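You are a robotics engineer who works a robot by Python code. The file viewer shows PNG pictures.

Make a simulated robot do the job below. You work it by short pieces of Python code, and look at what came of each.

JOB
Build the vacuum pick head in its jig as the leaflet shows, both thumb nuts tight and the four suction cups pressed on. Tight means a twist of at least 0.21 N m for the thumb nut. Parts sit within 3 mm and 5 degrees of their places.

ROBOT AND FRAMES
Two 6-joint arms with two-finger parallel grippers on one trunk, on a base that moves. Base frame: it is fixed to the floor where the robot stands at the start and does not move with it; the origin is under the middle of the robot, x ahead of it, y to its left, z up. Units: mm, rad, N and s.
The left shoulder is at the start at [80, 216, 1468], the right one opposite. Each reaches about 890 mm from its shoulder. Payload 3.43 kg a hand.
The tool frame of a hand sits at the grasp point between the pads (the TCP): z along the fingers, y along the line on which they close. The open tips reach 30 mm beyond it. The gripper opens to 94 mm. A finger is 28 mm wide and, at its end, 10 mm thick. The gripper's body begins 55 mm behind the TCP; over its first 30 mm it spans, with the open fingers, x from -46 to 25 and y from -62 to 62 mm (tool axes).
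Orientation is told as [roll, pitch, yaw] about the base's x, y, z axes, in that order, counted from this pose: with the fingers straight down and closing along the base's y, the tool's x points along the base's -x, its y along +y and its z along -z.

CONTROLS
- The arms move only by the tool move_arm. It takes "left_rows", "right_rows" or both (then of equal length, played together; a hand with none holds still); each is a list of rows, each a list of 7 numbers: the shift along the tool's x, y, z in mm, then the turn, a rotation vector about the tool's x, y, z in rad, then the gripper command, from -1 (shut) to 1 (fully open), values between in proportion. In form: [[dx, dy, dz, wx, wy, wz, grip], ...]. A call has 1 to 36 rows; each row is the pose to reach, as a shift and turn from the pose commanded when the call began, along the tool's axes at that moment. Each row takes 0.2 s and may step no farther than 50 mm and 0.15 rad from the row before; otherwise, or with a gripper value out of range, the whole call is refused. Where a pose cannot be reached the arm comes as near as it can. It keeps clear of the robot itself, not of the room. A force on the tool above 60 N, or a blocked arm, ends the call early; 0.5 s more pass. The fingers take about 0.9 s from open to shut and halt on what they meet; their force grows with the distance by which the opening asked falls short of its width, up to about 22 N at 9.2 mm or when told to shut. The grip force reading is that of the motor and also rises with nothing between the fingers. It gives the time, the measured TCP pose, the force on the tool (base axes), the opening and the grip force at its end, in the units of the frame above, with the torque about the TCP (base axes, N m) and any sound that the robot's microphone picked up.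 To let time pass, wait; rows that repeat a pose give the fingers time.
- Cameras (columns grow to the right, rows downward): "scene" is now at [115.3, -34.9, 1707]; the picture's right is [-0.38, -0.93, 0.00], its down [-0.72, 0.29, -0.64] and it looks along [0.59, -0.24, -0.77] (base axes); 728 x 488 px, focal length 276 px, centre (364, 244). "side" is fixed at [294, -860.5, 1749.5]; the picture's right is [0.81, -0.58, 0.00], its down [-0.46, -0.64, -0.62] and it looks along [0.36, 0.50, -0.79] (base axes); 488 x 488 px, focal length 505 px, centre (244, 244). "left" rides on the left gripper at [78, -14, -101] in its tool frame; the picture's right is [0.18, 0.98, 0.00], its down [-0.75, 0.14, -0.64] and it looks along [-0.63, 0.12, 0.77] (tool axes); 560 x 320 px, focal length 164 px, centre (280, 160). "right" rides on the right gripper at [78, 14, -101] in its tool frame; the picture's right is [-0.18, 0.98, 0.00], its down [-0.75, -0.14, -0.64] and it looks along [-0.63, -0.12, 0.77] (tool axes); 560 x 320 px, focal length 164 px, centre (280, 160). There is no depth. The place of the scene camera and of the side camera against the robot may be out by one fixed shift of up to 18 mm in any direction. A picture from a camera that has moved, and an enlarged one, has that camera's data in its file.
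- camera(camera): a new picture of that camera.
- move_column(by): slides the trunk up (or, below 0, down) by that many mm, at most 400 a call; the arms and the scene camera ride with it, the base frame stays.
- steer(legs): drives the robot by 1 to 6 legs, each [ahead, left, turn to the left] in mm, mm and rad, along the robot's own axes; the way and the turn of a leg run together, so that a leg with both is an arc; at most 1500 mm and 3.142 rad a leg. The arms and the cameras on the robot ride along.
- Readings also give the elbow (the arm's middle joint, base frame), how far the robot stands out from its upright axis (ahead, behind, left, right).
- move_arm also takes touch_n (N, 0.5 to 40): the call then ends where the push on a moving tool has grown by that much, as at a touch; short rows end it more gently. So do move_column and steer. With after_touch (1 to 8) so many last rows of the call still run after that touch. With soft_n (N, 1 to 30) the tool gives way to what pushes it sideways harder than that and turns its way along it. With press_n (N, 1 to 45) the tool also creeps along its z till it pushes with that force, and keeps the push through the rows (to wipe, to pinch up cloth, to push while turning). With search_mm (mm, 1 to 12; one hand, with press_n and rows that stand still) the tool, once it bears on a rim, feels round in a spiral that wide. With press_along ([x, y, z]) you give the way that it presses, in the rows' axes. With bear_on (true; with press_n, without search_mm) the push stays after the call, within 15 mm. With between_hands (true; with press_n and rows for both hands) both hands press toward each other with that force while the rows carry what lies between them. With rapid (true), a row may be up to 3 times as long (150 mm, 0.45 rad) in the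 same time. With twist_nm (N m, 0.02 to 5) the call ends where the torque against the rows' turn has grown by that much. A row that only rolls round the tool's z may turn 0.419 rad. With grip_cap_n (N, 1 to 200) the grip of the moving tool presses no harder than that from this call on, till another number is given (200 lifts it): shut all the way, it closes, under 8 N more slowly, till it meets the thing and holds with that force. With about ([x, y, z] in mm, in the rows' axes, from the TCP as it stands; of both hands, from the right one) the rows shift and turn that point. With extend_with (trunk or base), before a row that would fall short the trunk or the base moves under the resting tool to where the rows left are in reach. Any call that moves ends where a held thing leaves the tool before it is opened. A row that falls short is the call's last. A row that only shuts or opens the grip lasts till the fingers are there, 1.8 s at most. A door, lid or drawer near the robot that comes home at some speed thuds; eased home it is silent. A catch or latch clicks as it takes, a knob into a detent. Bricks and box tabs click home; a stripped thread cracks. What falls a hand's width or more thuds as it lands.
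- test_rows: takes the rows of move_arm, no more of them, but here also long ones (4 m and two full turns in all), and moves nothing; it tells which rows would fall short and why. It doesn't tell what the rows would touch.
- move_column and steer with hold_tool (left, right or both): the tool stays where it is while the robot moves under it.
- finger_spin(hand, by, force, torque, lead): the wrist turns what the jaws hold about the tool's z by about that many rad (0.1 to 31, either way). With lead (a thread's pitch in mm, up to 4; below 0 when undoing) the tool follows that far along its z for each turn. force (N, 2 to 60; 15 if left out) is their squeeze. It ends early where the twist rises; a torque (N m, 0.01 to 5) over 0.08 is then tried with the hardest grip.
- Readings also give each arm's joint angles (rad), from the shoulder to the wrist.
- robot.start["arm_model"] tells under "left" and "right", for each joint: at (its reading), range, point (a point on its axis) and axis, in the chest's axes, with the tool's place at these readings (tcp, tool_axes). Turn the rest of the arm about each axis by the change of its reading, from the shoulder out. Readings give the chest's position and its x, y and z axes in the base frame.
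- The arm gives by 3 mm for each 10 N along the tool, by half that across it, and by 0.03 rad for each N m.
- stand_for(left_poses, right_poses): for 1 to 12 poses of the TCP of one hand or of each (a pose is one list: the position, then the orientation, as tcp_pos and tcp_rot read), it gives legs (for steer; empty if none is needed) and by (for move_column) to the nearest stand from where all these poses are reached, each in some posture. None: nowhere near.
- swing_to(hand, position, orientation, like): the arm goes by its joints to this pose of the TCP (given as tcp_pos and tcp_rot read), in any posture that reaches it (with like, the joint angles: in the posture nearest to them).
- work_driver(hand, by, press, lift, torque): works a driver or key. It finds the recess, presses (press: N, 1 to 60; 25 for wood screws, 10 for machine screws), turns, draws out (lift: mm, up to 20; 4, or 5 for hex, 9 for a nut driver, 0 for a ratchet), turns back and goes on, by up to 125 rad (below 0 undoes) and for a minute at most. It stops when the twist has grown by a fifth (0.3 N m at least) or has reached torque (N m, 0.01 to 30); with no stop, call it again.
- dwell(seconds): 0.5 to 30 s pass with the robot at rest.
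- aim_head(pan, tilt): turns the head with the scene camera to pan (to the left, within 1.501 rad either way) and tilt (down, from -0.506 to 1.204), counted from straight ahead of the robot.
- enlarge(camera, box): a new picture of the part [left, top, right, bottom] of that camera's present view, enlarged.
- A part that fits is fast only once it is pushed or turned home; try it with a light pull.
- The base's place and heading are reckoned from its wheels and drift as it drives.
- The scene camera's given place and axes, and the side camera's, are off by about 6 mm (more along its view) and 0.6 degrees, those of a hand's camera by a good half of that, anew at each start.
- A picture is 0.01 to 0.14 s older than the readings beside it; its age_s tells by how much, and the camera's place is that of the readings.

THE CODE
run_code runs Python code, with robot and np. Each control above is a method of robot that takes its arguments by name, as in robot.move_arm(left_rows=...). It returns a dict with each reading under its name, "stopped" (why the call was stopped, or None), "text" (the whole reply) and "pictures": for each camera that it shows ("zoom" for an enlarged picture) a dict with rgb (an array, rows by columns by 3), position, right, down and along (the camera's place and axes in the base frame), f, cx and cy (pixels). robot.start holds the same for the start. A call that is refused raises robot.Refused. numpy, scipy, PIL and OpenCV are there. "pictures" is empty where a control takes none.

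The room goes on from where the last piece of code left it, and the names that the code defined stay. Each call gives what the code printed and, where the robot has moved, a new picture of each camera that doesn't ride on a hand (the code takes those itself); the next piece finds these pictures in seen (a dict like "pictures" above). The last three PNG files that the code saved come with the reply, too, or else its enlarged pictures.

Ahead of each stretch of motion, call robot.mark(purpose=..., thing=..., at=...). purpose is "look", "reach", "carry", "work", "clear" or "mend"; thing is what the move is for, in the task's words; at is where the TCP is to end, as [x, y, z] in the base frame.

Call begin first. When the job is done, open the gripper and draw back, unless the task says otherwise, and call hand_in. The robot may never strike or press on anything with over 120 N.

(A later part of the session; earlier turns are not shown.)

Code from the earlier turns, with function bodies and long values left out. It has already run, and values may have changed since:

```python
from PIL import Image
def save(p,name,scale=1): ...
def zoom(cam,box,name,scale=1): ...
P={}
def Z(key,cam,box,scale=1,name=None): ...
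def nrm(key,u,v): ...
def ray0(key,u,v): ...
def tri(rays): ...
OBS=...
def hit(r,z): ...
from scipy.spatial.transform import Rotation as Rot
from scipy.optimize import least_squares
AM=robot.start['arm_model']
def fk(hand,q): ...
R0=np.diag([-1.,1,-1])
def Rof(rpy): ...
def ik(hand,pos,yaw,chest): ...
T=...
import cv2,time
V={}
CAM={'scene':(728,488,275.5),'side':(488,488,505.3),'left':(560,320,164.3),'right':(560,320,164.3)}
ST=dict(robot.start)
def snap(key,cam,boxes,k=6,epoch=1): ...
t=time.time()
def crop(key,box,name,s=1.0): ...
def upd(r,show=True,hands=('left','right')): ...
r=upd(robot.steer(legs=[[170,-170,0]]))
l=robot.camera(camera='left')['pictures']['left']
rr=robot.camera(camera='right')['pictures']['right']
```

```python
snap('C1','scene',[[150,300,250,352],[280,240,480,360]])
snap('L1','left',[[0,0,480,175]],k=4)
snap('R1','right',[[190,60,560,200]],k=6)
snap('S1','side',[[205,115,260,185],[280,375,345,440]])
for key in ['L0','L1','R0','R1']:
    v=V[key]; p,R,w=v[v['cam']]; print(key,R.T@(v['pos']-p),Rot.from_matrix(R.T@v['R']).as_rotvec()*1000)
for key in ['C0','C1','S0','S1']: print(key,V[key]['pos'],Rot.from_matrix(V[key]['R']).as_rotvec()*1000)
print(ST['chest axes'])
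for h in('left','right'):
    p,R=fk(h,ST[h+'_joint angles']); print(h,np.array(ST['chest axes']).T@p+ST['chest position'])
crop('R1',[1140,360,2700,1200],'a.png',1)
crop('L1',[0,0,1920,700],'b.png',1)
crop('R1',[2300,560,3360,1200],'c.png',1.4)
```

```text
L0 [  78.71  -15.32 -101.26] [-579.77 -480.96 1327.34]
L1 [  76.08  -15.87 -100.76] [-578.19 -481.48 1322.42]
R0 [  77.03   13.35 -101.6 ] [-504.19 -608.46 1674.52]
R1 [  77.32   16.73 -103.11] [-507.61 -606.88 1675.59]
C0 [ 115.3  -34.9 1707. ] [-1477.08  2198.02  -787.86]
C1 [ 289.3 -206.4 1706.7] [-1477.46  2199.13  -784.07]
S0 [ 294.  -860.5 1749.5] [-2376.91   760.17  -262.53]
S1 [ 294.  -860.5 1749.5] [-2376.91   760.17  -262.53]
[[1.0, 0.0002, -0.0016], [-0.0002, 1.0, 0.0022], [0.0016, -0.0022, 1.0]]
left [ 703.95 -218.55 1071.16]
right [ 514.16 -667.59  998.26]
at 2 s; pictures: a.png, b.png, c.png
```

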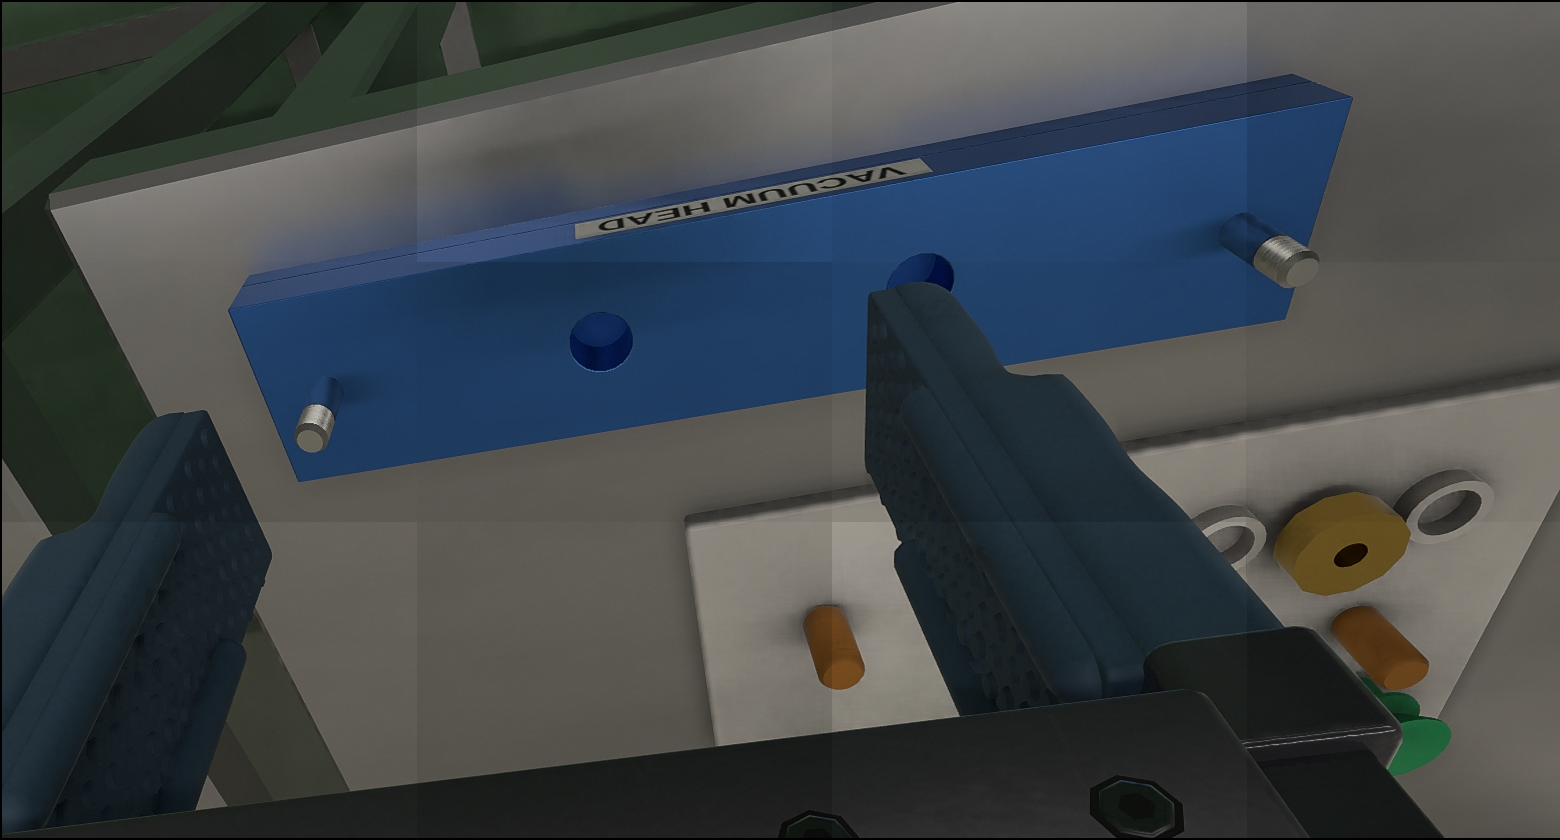

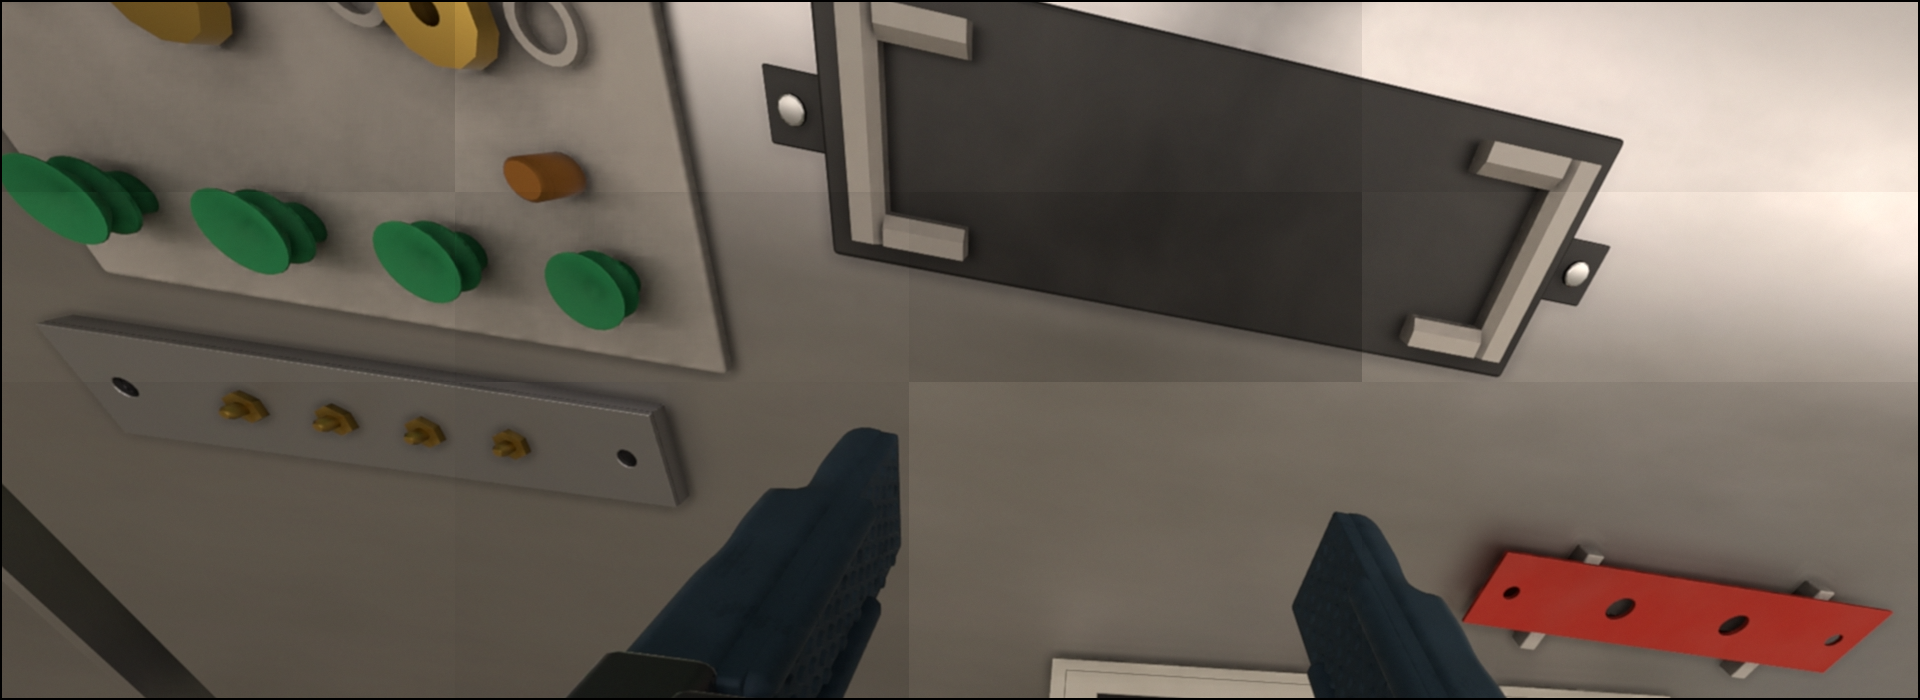

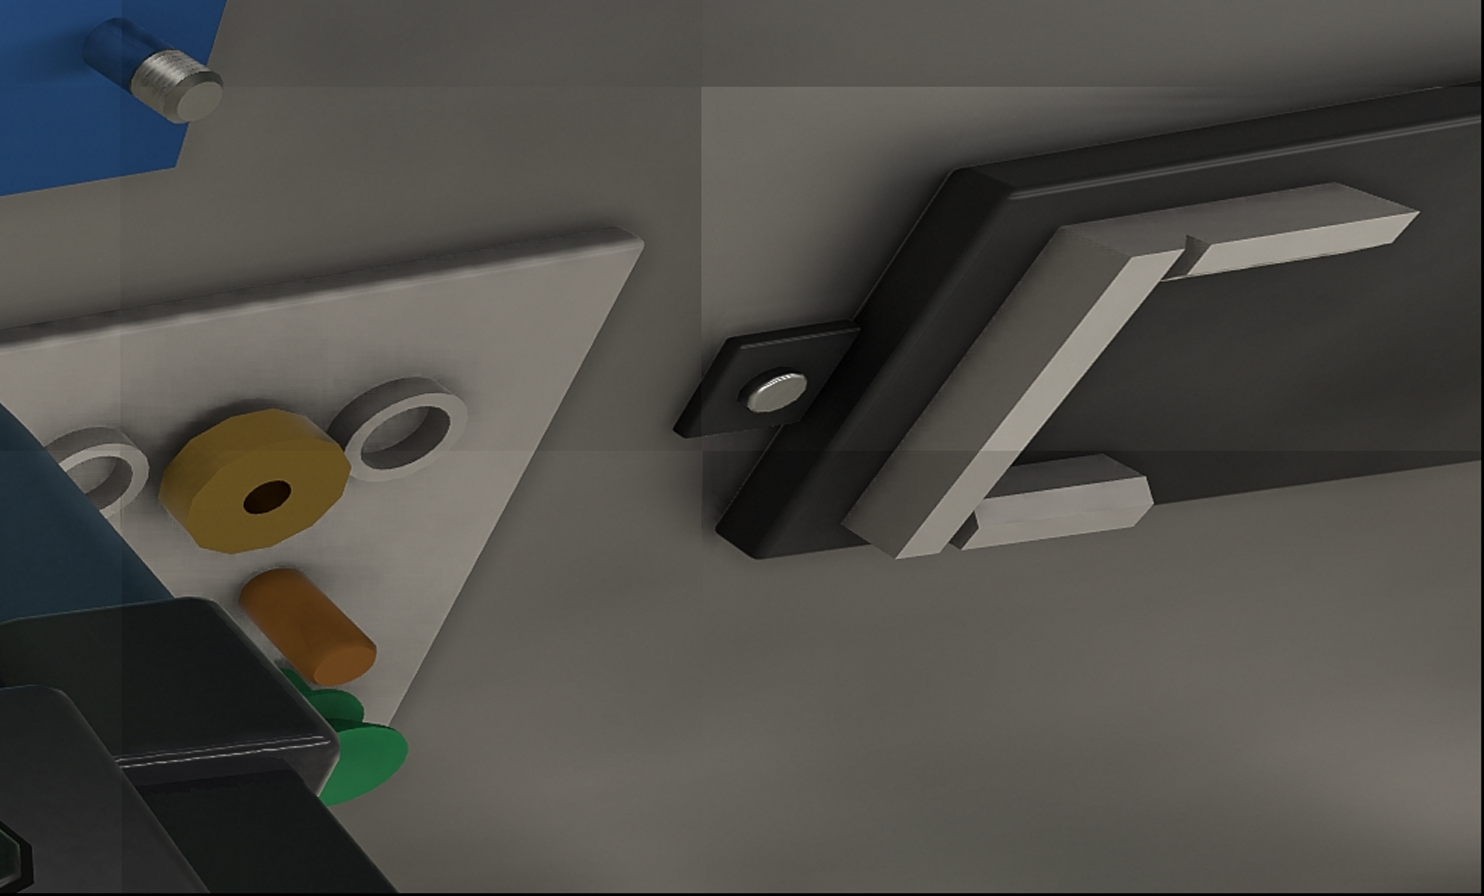

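```python
X={};PR={}
def par(n,v,sig=None):
    X[n]=np.atleast_1d(np.array(v,float)).copy()
    if sig is not None: PR[n]=(X[n].copy(),np.broadcast_to(np.array(sig,float),X[n].shape).copy())
    elif n in PR: del PR[n]
def rv(w): return cv2.Rodrigues(np.array(w,float))[0]
def Rz(a): c,s=np.cos(a),np.sin(a); return np.array([[c,-s,0],[s,c,0],[0,0,1]])
MN={'left':(np.array([77.6,-14.5,-101.]),rv([-.579,-.4812,1.3249])),'right':(np.array([77.6,14.5,-101.]),rv([-.5059,-.6077,1.675]))}
for h in MN: par('m_'+h,np.zeros(6),[3.5]*3+[6]*3)
par('m_side',np.zeros(6),[12]*3+[10]*3); par('m_scene',np.zeros(6),[12]*3+[10]*3); par('ep0',np.zeros(3),[4,4,6])
def addview(key,tcp=None):
    v=V[key]; c=v['cam']
    if c in MN:
        p,R,w=v[c]; R2=v['R']@MN[c][1].T; Rm=Rot.from_matrix([R,R2]).mean().as_matrix(); p2=v['pos']-Rm@MN[c][0]
        v['T']=((p+p2)/2,Rm) if tcp is None else ((p+p2+2*tcp[0])/4,Rot.from_matrix([R,R2,tcp[1]]).mean().as_matrix())
        par('v_'+key,np.zeros(6),[.5]*3+[1.3]*3)
    elif c=='scene': par('v_'+key,np.zeros(6),[.8]*3+[2]*3)
def tcp_of(key):
    v=V[key]; d=X['v_'+key]; p=v['T'][0]+d[:3]; R=rv(d[3:]/1000)@v['T'][1]
    if v['epoch']==0: E=Rz(X['ep0'][2]/1000); p=E@p+np.r_[X['ep0'][:2],0]; R=E@R
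    return p,R
def campose(key):
    v=V[key]; c=v['cam']; m=X['m_'+c]
    if c=='side': return v['pos']+m[:3], v['R']@rv(m[3:]/1000)
    if c=='scene':
        d=X['v_'+key]; p=v['pos']+m[:3]+d[:3]; R=rv(d[3:]/1000)@v['R']@rv(m[3:]/1000)
        if v['epoch']==0: E=Rz(X['ep0'][2]/1000); p=E@p+np.r_[X['ep0'][:2],0]; R=E@R
        return p,R
    p,R=tcp_of(key); return p+R@(MN[c][0]+m[:3]), R@MN[c][1]@rv(m[3:]/1000)
def proj(key,pts,cp=None):
    v=V[key]; p,R=cp or campose(key); q=(np.asarray(pts,float)-p)@R
    return np.stack([v['cx']+v['f']*q[...,0]/q[...,2], v['cy']+v['f']*q[...,1]/q[...,2]],-1)
def ray(key,u,v_):
    v=V[key]; p,R=campose(key); d=R@np.array([(u-v['cx'])/v['f'],(v_-v['cy'])/v['f'],1]); return p,d/np.linalg.norm(d)
for k in V: addview(k)
# objects: pose = x,y,z(top ref),yaw(mrad)[,rx,ry]
OB={}
def obj(name,kind,pose,sig=None): OB[name]=kind; par('o_'+name,pose,sig)
def opose(name):
    o=X['o_'+name]; R=np.eye(3)
    if len(o)>3: R=Rz(o[3]/1000)
    if len(o)>4: R=rv([o[4]/1000,o[5]/1000,0])@R
    return o[:3],R
def W(name,pts): p,R=opose(name); return np.asarray(pts,float)@R.T+p
D=dict(hw=24.5,hl=123,bh=20,hy=37.5,sy=106.5,sh=24,ja=33,jb=131,jc=92,jh=13,jai=25.3,jch=3,ph=12,phw=24.5,phl=123,ghw=24.5,ghl=123,gh=2,
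 rbh=7.5,rst=3,rph=4.7,rg1=5,rg2=8.2,rcup=14,rnut=4.2,rfil=5.6,b1=18.8,b2=56.4,barbh=11,rbarb=2,jby=161.3,jbz=-4,rbolt=4)
for k,v in D.items(): par('d_'+k,v,3)
class DD:
    def __getattr__(s,k): return X['d_'+k][0]
d=DD()
obj('blue','blue',[550,-615,890,0]);obj('jig','jig',[657,-185,875,15]);obj('plate','plate',[814,-546,881,18]);obj('gask','gask',[805,144,875,18])
for n,p in dict(nutA=[653.6,-454.7,889],nutB=[663,-540,890],filA=[695.6,-433,898],filB=[663.6,-597,900],cup1=[730,-423,899],cup2=[730.6,-482,900],cup3=[731.6,-541.6,900],cup4=[732,-601,901]).items(): obj(n,n[:3],p)
PT=[]
def pt(key,ob,expr,u,v,off=(0,0),s=1,sig=1.5):
    if key in P:
        vk={'s':'S0','c':'C0','l':'L0'}[key[0]]; a,b=nrm(key,u,v); vv=V[vk]; uv=np.array([vv['cx']+vv['f']*a,vv['cy']+vv['f']*b]); key=vk
    else: uv=np.array([u/s+off[0],v/s+off[1]])
    PT.append((key,ob,eval('lambda: '+expr),uv,sig,expr))
NM={'boltR':('jig','[0,-d.jby,d.jbz]'),'boltL':('jig','[0,d.jby,d.jbz]'),'plH1':('plate','[0,d.sy,0]'),'plH2':('plate','[0,-d.sy,0]'),'bH1':('blue','[0,d.hy,0]'),'bH2':('blue','[0,-d.hy,0]'),
'bS1':('blue','[0,d.sy,d.sh]'),'bS2':('blue','[0,-d.sy,d.sh]'),'bC1':('blue','[d.hw,d.hl,0]'),'bC2':('blue','[-d.hw,d.hl,0]'),'bC3':('blue','[d.hw,-d.hl,0]'),'bC4':('blue','[-d.hw,-d.hl,0]'),
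'bB2':('blue','[-d.hw,d.hl,-d.bh]'),'bB4':('blue','[-d.hw,-d.hl,-d.bh]'),'barb1':('plate','[0,d.b2,d.barbh]'),'barb4':('plate','[0,-d.b2,d.barbh]'),
'gH1':('gask','[0,d.sy,0]'),'gH2':('gask','[0,d.hy,0]'),'gH3':('gask','[0,-d.hy,0]'),'gH4':('gask','[0,-d.sy,0]'),'gC1':('gask','[d.ghw,d.ghl,0]'),'gC2':('gask','[-d.ghw,d.ghl,0]'),'gC3':('gask','[d.ghw,-d.ghl,0]'),'gC4':('gask','[-d.ghw,-d.ghl,0]')}
for n in ['nutA','nutB','filA','filB','cup1','cup2','cup3','cup4']: NM[n]=(n,'[0,0,0]')
for e,se in (('R','-'),('L','')):
    for f,sf in (('F','-'),('B','')):
        NM['e'+e+f]=('jig',f'[{sf}d.ja,{se}d.jb,d.jh]'); NM['e'+e+f+'b']=('jig',f'[{sf}d.ja,{se}d.jb,0]')
        NM['f'+e+f]=('jig',f'[{sf}d.ja,{se}d.jc,d.jh]'); NM['f'+e+f+'b']=('jig',f'[{sf}d.ja,{se}d.jc,0]'); NM['f'+e+f+'i']=('jig',f'[{sf}d.jai,{se}d.jc,0]')
NM['chl']=('jig','[d.jai,-d.jc,d.jh-d.jch]');NM['chu']=('jig','[d.jai+d.jch,-d.jc,d.jh]')
for k,o in OBS.items():
    for a in o: pt(a[0],*NM[k],a[1],a[2])
def pts(key,dct,off=(0,0),s=1):
    for k,uv in dct.items(): pt(key,*NM[k],*uv,off=off,s=s)
pts('sj',dict(eRF=(643,785),eRB=(857,656),eRFb=(641,808),eRBb=(856,679),eLF=(106,182),eLB=(308,80),fRF=(550,680),fRB=(763,558),fLF=(181,265),fLFb=(185,294),fLFi=(213,279),fLB=(385,162),fLBb=(387,191),fLBi=(362,203),fRBi=(735,610)))
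pts('cj',dict(eRF=(966,335),eRB=(886,196),eLF=(258,587),eLB=(203,432),fRF=(860,368),fRFb=(861,386),fLF=(374,546),fLFb=(378,562),fRBi=(797,266)))
pts('l0b',dict(eRF=(80,187),eRB=(163,379),eLF=(944,318),eLB=(921,479),fRF=(224,208),fRFb=(246,196),fRB=(290,396),fLF=(820,300),fLB=(810,466),boltR=(82,257),boltL=(995,389)))
pts('l0a',dict(nutA=(271,238),filA=(388,367),cup1=(470,450),cup2=(299,429),cup3=(122,407),plH1=(563,563.5),plH2=(33,507)))
pts('sg',dict(gH4=(701,662),gC3=(826,662),gC4=(658,741)));pts('sb',dict(bC4=(677,915),bB4=(672,939),bB2=(83,177)))
pts('L1',dict(eRB=(852,240),eLB=(1499,362),eLF=(1601,165),fRB=(964,261),fLB=(1407,344),fLF=(1495,141),boltR=(790,110),boltL=(1578,274),filA=(523,179),cup1=(585,291),cup2=(417,262),cup3=(240,231),cup4=(56,198),plH1=(626.5,458),plH2=(125,386.5),gH1=(1834,640),gH2=(1733.5,625),gH3=(1620.5,608),gH4=(1511.5,592.5),gC1=(1824,672),gC2=(1891,612),gC3=(1464,620),gC4=(1508,553)))
pts('R1',dict(eRF=(1130,257),eRB=(896,558),eRFb=(1062,227),eRBb=(843,523),fRF=(1419,211),fRFb=(1335,182),fRB=(1134,526),fRBi=(1102,454),chl=(1146,477),chu=(1153,503),boltR=(778,393),nutA=(267,497),filA=(344,664)),(2300,560),1.4)
pts('R1',dict(bC2=(1352,97),bC1=(1285,319),bC3=(299,481),bC4=(229,310),bB2=(1293,74),bB4=(249,276),bH2=(601,341.5),bS1=(1302,271),bS2=(311,440),filB=(842.5,673)),(1140,360))
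ED={}
def blocks():
    B=[]
    groups={}
    for o in PT: groups.setdefault((o[0],o[1]),[]).append(o)
    for (key,ob),L in groups.items():
        uv=np.array([o[3] for o in L]); sg=np.array([o[4] for o in L])[:,None]
        B.append((key,ob,lambda key=key,ob=ob,L=L,uv=uv,sg=sg:((proj(key,W(ob,[o[2]() for o in L]))-uv)/sg).ravel()))
    for (key,ob),e in ED.items():
        B.append((key,ob,lambda key=key,ob=ob,e=e:(((proj(key,W(ob,e['fn']()[e['idx']]))-e['uv'])*e['n']).sum(1)/e['sig'])))
    return B
class Track(dict):
    used=set()
    def __getitem__(s,k): Track.used.add(k); return dict.__getitem__(s,k)
X=Track(X)
EXTRA={}
def solve(free=None,it=8,verbose=True):
    B=[b[2] for b in blocks()]+list(EXTRA.values()); dep=[]
    for f in B: Track.used=set(); f(); dep.append(set(Track.used))
    free=list(X.keys()) if free is None else list(free); off={};n=0
    for k in free: off[k]=n; n+=len(X[k])
    for _ in range(it):
        H=np.eye(n)*1e-6; g=np.zeros(n); tot=0;cnt=0
        for f,dp in zip(B,dep):
            ks=[k for k in dp if k in off]
            if not ks: continue
            r=f(); w=1/(1+(r/1.5)**2); J=[];ix=[]
            for k in ks:
                for i in range(len(X[k])):
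                    X[k][i]+=1e-3; J.append((f()-r)/1e-3); X[k][i]-=1e-3; ix.append(off[k]+i)
            J=np.array(J); H[np.ix_(ix,ix)]+=(J*w)@J.T; g[ix]+=(J*w)@r; tot+=(w*r*r).sum();cnt+=len(r)
        for k in free:
            if k in PR:
                s=slice(off[k],off[k]+len(X[k])); H[s,s]+=np.diag(1/PR[k][1]**2); g[s]+=(X[k]-PR[k][0])/PR[k][1]**2
        dx=-np.linalg.solve(H,g)
        for k in free: X[k]+=dx[off[k]:off[k]+len(X[k])]
        if abs(dx).max()<.005: break
    sd=np.sqrt(np.diag(np.linalg.inv(H))); global SD; SD={k:sd[off[k]:off[k]+len(X[k])] for k in free}
    if verbose: print('rms',np.sqrt(tot/max(cnt,1)),cnt)
def rep(pre):
    for k in X:
        if k.startswith(pre): print(k,X[k],SD.get(k))
solve(it=40)
rep(('m_','o_','ep','v_')); print({k[2:]:round(X[k][0],2) for k in X if k.startswith('d_')})
for o in PT:
    e=proj(o[0],W(o[1],o[2]()))-o[3]
    if np.linalg.norm(e)>2: print(o[0],o[1],o[5],e)
```

```text
rms 0.3365891503787378 292
m_left [ 0.31 -0.02 -2.12  2.21  4.55 -0.7 ] [2.63 2.74 2.45 3.19 2.59 2.87]
m_right [-1.52  1.34  0.69  1.87 -5.55  0.32] [2.58 2.7  2.48 2.78 2.97 3.03]
m_side [-7.11 -6.83 -4.6  -2.09 -1.51  4.8 ] [3.91 3.65 4.5  2.39 3.04 3.18]
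m_scene [ -7.07  -8.47 -12.29  -3.92  -4.89   1.13] [4.13 3.76 4.62 4.15 3.67 3.62]
ep0 [ 4.25 -2.07 -1.59] [1.45 1.76 1.94]
v_C0 [-0.03 -0.04 -0.05  0.23  0.08  0.09] [0.8  0.8  0.8  1.96 1.97 1.97]
v_L0 [ 0.08 -0.02 -0.01  0.27  0.05 -0.06] [0.5  0.5  0.46 1.13 1.26 1.25]
v_R0 [0. 0. 0. 0. 0. 0.] [0.5 0.5 0.5 1.3 1.3 1.3]
v_C1 [0. 0. 0. 0. 0. 0.] [0.8 0.8 0.8 2.  2.  2. ]
v_L1 [-0.09  0.02  0.05 -0.15  0.1   0.22] [0.49 0.49 0.46 1.12 1.26 1.24]
v_R1 [ 0.03  0.03 -0.01 -0.19  0.14 -0.2 ] [0.5  0.5  0.5  1.27 1.28 1.28]
o_blue [ 544.14 -619.84  874.73   -0.12] [2.56 2.65 3.01 3.56]
o_jig [ 649.81 -190.06  865.13   18.75] [2.77 2.9  3.07 3.54]
o_plate [ 808.92 -551.05  866.44   25.57] [3.09 2.72 3.12 4.24]
o_gask [797.33 137.58 866.79  18.64] [3.66 4.36 3.28 4.01]
o_nutA [ 646.89 -458.74  875.95] [2.64 2.5  3.03]
o_nutB [ 656.99 -544.57  875.95] [2.75 2.61 3.26]
o_filA [ 688.54 -437.    886.  ] [2.72 2.52 2.99]
o_filB [ 657.78 -601.83  885.3 ] [2.77 2.67 3.11]
o_cup1 [ 723.51 -426.88  886.26] [2.81 2.57 3.04]
o_cup2 [ 724.58 -486.56  886.09] [2.81 2.59 3.03]
o_cup3 [ 725.69 -545.94  886.2 ] [2.84 2.64 3.03]
o_cup4 [ 726.74 -605.36  885.48] [2.87 2.74 3.04]
{'hw': np.float64(24.55), 'hl': np.float64(123.45), 'bh': np.float64(21.02), 'hy': np.float64(37.69), 'sy': np.float64(107.05), 'sh': np.float64(24.33), 'ja': np.float64(35.2), 'jb': np.float64(136.41), 'jc': np.float64(94.11), 'jh': np.float64(11.63), 'jai': np.float64(25.64), 'jch': np.float64(3.74), 'ph': np.float64(12.0), 'phw': np.float64(24.5), 'phl': np.float64(123.0), 'ghw': np.float64(24.19), 'ghl': np.float64(123.77), 'gh': np.float64(2.0), 'rbh': np.float64(7.5), 'rst': np.float64(3.0), 'rph': np.float64(4.7), 'rg1': np.float64(5.0), 'rg2': np.float64(8.2), 'rcup': np.float64(14.0), 'rnut': np.float64(4.2),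 'rfil': np.float64(5.6), 'b1': np.float64(18.8), 'b2': np.float64(56.56), 'barbh': np.float64(11.09), 'rbarb': np.float64(2.0), 'jby': np.float64(160.8), 'jbz': np.float64(-5.56), 'rbolt': np.float64(4.0)}
S0 jig [d.jai,-d.jc,0] [ 0.18 -7.24]
C0 jig [-d.ja,-d.jb,d.jh] [-0.45 -1.96]
S0 blue [-d.hw,-d.hl,-d.bh] [-3.09  0.43]
at 2 s; pictures: none, as the robot has not moved
```

```python
def circ(c,r,n=24): a=np.arange(n)*2*np.pi/n; return np.array(c)+np.stack([r*np.cos(a),r*np.sin(a),0*a],1)
def seg(a,b,n=12,m=.06): t=np.linspace(m,1-m,n)[:,None]; return np.array(a)*(1-t)+np.array(b)*t
def rect(hw,hl,z): return np.array([[hw,hl,z],[hw,-hl,z],[-hw,-hl,z],[-hw,hl,z],[hw,hl,z]])
def fingerlines(w):
    L=[]
    for s in(1,-1):
        y0,y1=s*w/2,s*(w/2+10)
        L.append(np.array([[14,y0,0],[14,y0,30],[-14,y0,30],[-14,y0,0]])); L.append(np.array([[14,y0,30],[14,y1,30],[-14,y1,30],[-14,y0,30]]))
        L.append(np.array([[14,y1,30],[14,y1,15]]));L.append(np.array([[-14,y1,30],[-14,y1,15]]))
    return L
def view(key,box,name=None,s=1.0,lines=(),gain=1.0,col=(255,255,0),dots=()):
    box=[int(b) for b in box]; H_,W_=V[key]['img'].shape[:2]; box=[max(0,box[0]),max(0,box[1]),min(W_,box[2]),min(H_,box[3])]
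    im=V[key]['img'][box[1]:box[3],box[0]:box[2]]
    im=np.clip(cv2.resize(im,None,fx=s,fy=s,interpolation=cv2.INTER_CUBIC).astype(float)*gain,0,255).astype(np.uint8)
    for L in lines:
        uv=((proj(key,L)-box[:2])*s-.5)*16
        cv2.polylines(im,[uv.round().astype(np.int32)],False,col,1,cv2.LINE_AA,4)
    for L in dots:
        for q in ((proj(key,L)-box[:2])*s-.5)*16: cv2.circle(im,tuple(int(a) for a in q),14,col,-1,cv2.LINE_AA,4)
    if name: Image.fromarray(im).save(name); print(name,key,'off',box[:2],'s',s)
    return im
def around(key,p,hw,hh=None):
    u=proj(key,p); hh=hh or hw; return [u[0]-hw,u[1]-hh,u[0]+hw,u[1]+hh]
def fl(key,w=None):
    p,R=tcp_of(key); w=w or V[key][V[key]['cam']][2]; return [l@R.T+p for l in fingerlines(w)]
def row(ims,name):
    h=max(i.shape[0] for i in ims); Image.fromarray(np.hstack([np.pad(i,((0,h-i.shape[0]),(0,0),(0,0))) for i in ims])).save(name)
row([view('R1',[1200,730,1480,1030],s=3,lines=fl('R1'),gain=2),view('R1',[1950,620,2230,920],s=3,lines=fl('R1'),gain=2)],'a.png')
row([view('L1',[750,400,950,620],s=4,lines=fl('L1'),gain=2),view('L1',[1260,490,1460,710],s=4,lines=fl('L1'),gain=2)],'b.png')
tip=lambda k:tcp_of(k)[0]-[0,0,20]
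row([view('S1',around('S1',tip('R1'),110,170),s=2.5,lines=fl('R1'),gain=1.6),view('S1',around('S1',tip('L1'),110,170),s=2.5,lines=fl('L1'),gain=1.6),view('S0',around('S0',tip('R0')+[0,-40,0],110,170),s=2.5,lines=fl('R0'),gain=1.6)],'c.png')
```

```text
at 2 s; pictures: a.png, b.png, c.png
```

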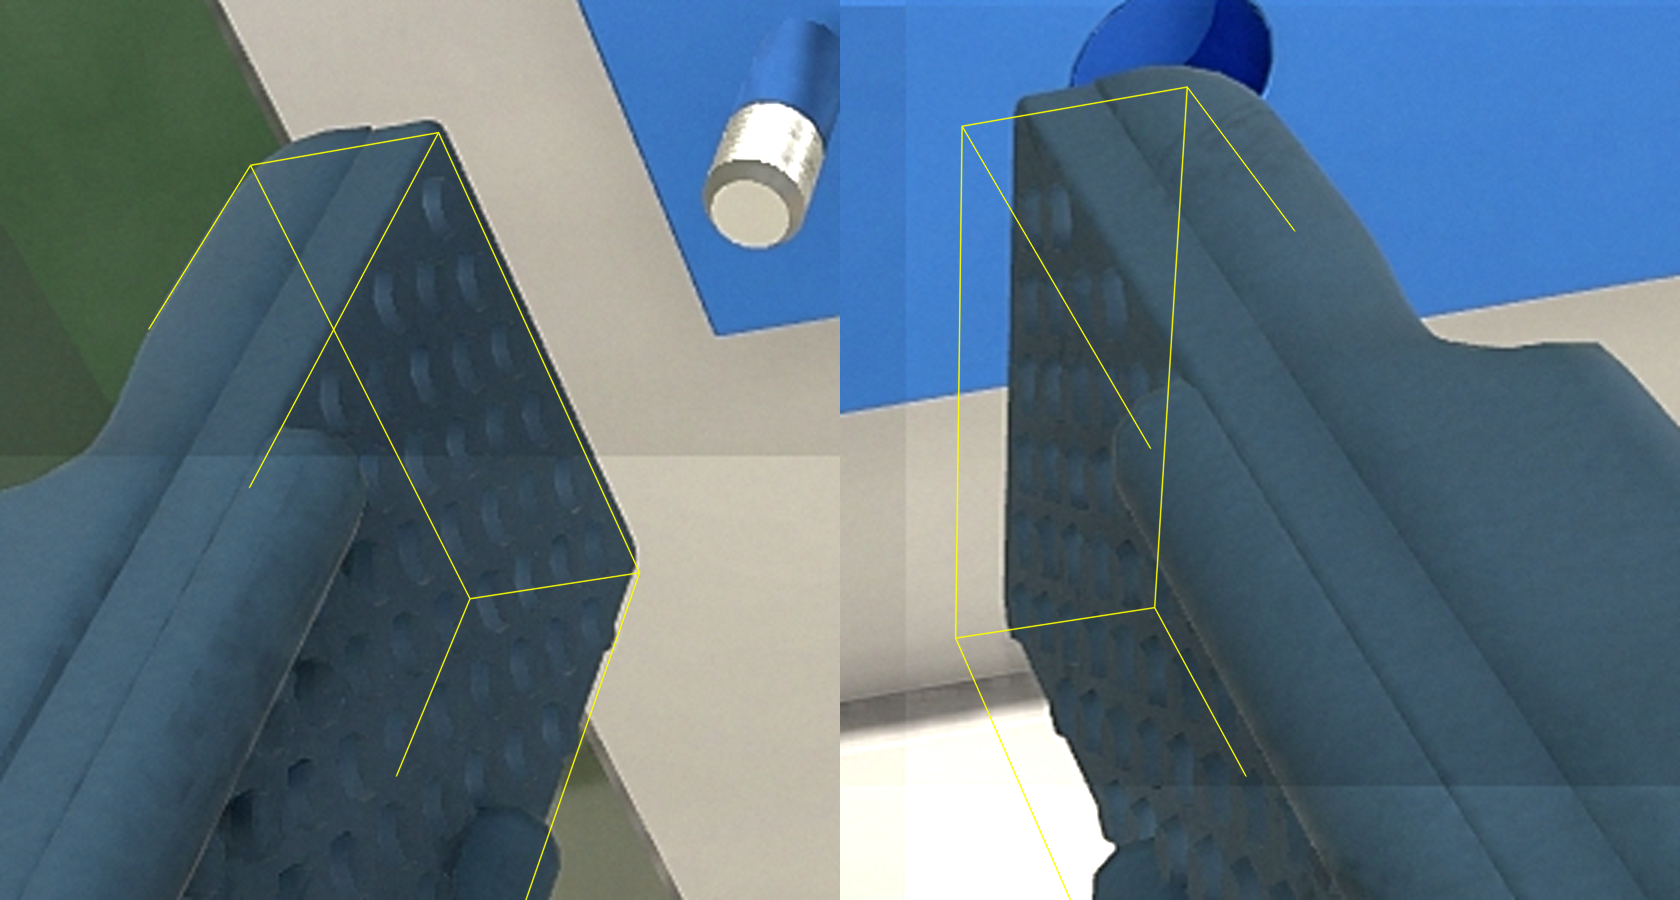

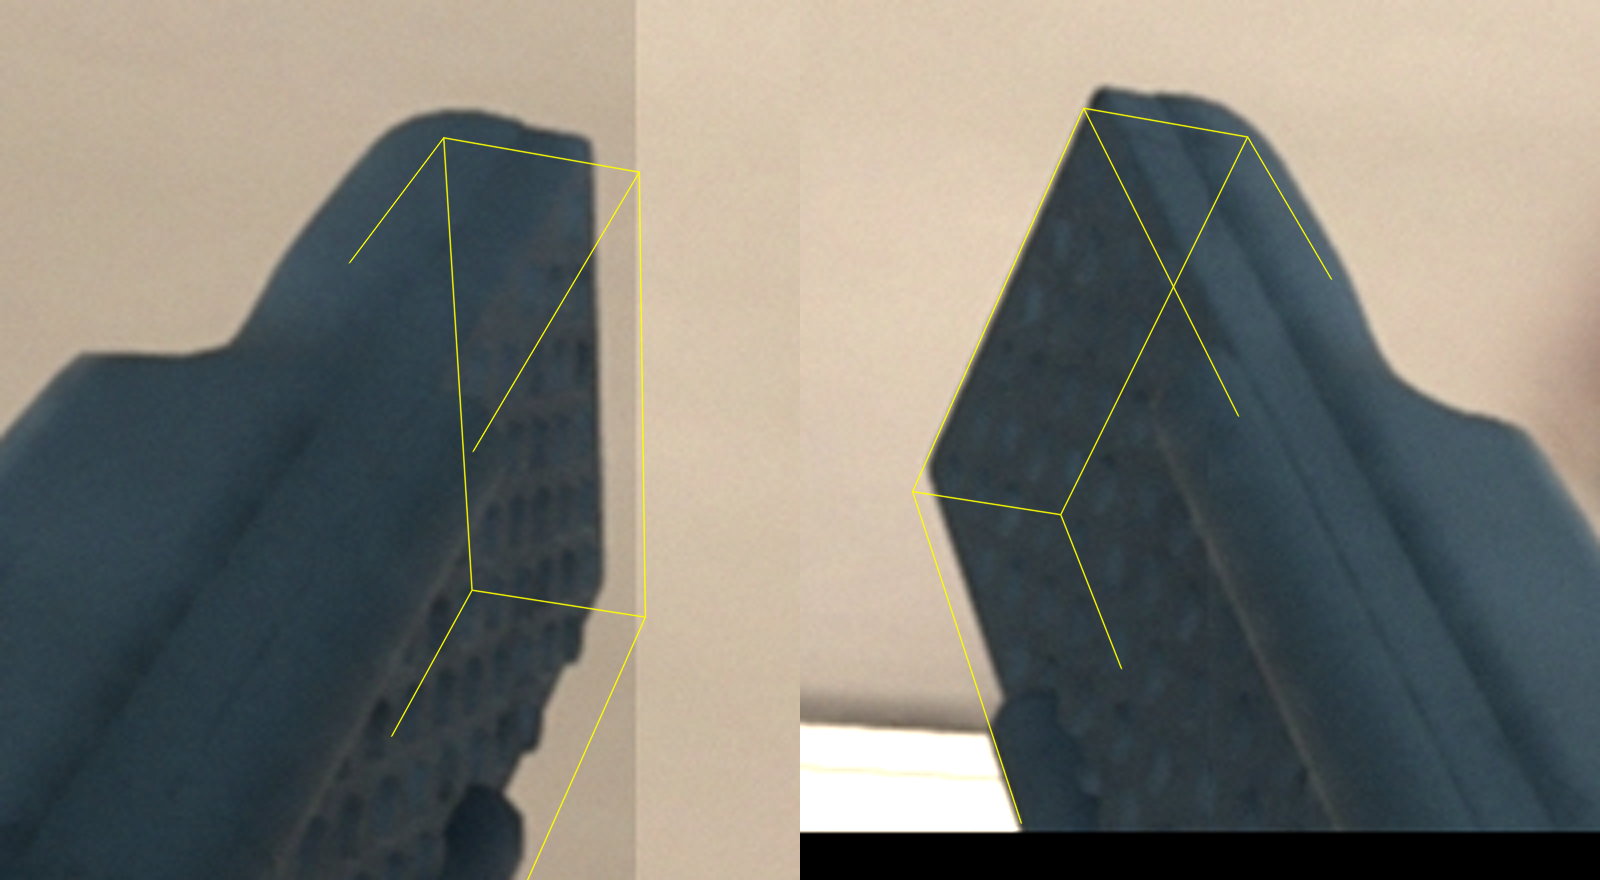

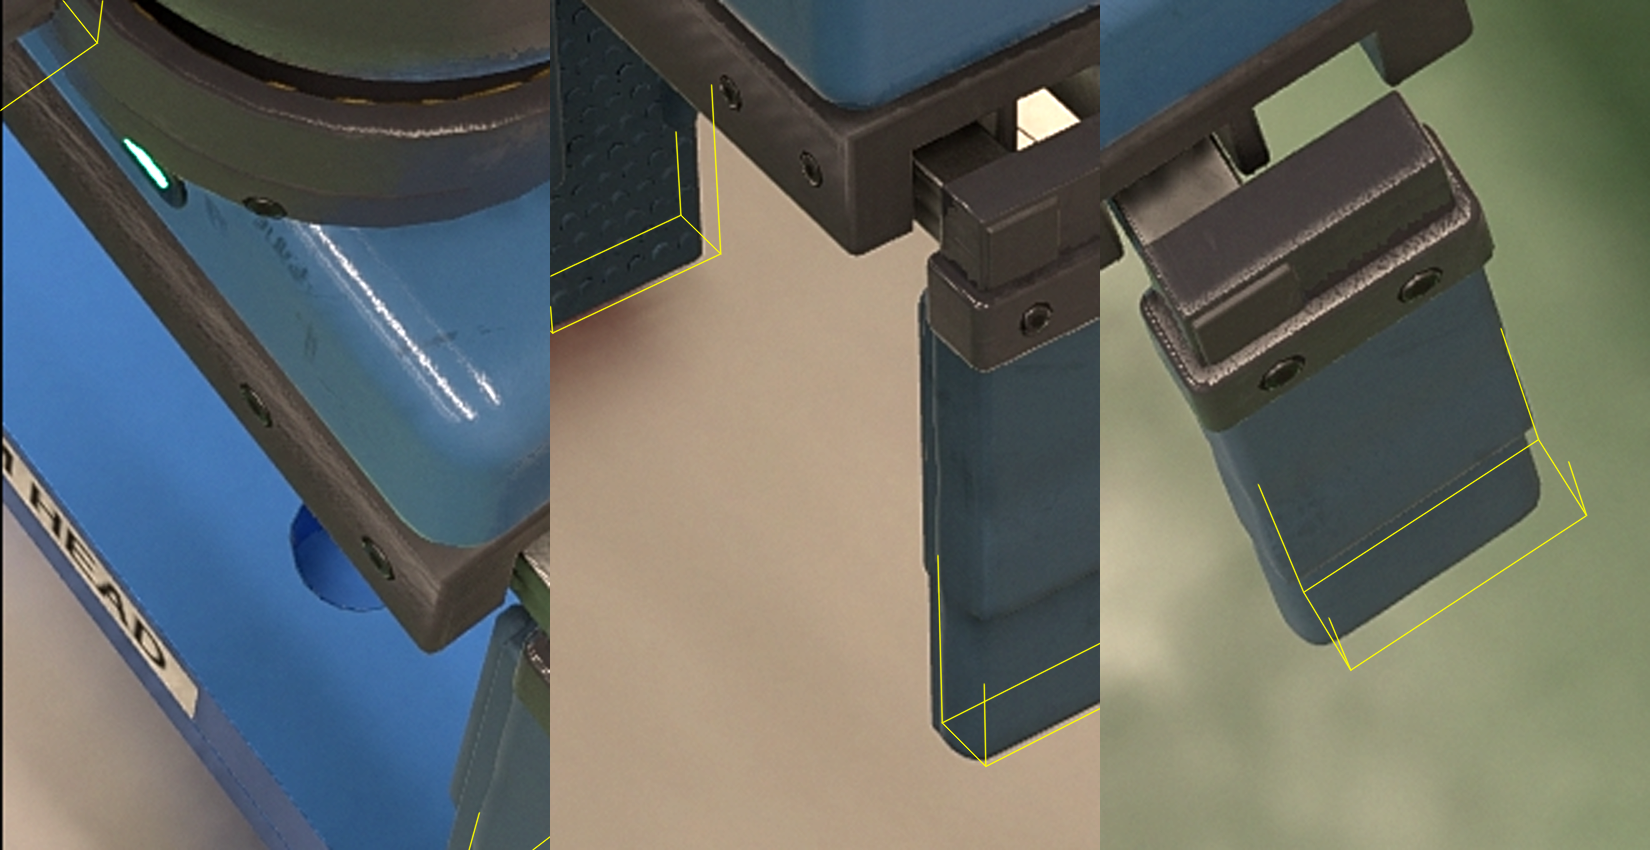

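```python
_op=opose
def opose(name):
    if name.startswith('H:'): return tcp_of(name[2:])
    return _op(name)
par('d_fx',14,.3);par('d_fy',.3,.7);par('d_fz',30,.3);par('d_sx',20,5);par('d_sy1',20,8);par('d_sy2',40,8);par('d_sz',-50,10)
for nm,(a,b) in dict(tpp=('',''),tpm=('','-'),tmp=('-',''),tmm=('-','-')).items(): NM[nm]=f'[{a}d.fx,{b}(WW/2+d.fy),d.fz]'
for nm,e in dict(sm2='-d.sy2',sm1='-d.sy1',sp1='d.sy1',sp2='d.sy2').items(): NM[nm]=f'[d.sx,{e},d.sz]'
def hpts(key,hk,dct,off=(0,0),s=1,w=94,sig=1.5):
    for k,uv in dct.items(): pt(key,'H:'+hk,NM[k].replace('WW',str(w)),*uv,off=off,s=s,sig=sig)
hpts('R1','R1',dict(tpm=(439,117),tmm=(641,557)),(1200,730),3)
hpts('R1','R1',dict(tpp=(1015-840,95),tmp=(1004-840,620)),(1950,620),3)
hpts('L1','L1',dict(tpm=(592,138),tmm=(604,590)),(750,400),4)
hpts('L1','L1',dict(tpp=(1097-800,82),tmp=(928-800,467)),(1260,490),4)
hpts('R0','R0',dict(tpm=(439,117),tmm=(641,557)),(1200,730),3)
def more(key,boxes):
    v=V[key]; n=snap('_t',v['cam'],boxes,k=v['k']); m=(n['img'].sum(2)>0); v['img'][m]=n['img'][m]; del V['_t']
more('R1',[[160,180,395,228]]); more('L1',[[165,175,395,230]]); more('S1',[[190,100,260,180],[255,360,335,440]]); 
a=view('R1',[960,1080,2370,1368],s=1,gain=2.5); b=view('L1',[660,700,1580,920],s=1.5,gain=2.5)
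Image.fromarray(np.vstack([a[:,:1380],b])).save('a.png')
row([view('S1',[1170,680,1530,1080],s=2.5,gain=2),view('S1',[1580,2240,1940,2640],s=2.5,gain=2)],'b.png')
row([view('C1',[1760,1400,2060,1720],s=2.5,gain=2),view('S0',[600,660,840,1020],s=2.5,gain=2)],'c.png')
```

```text
at 2 s; pictures: a.png, b.png, c.png
```

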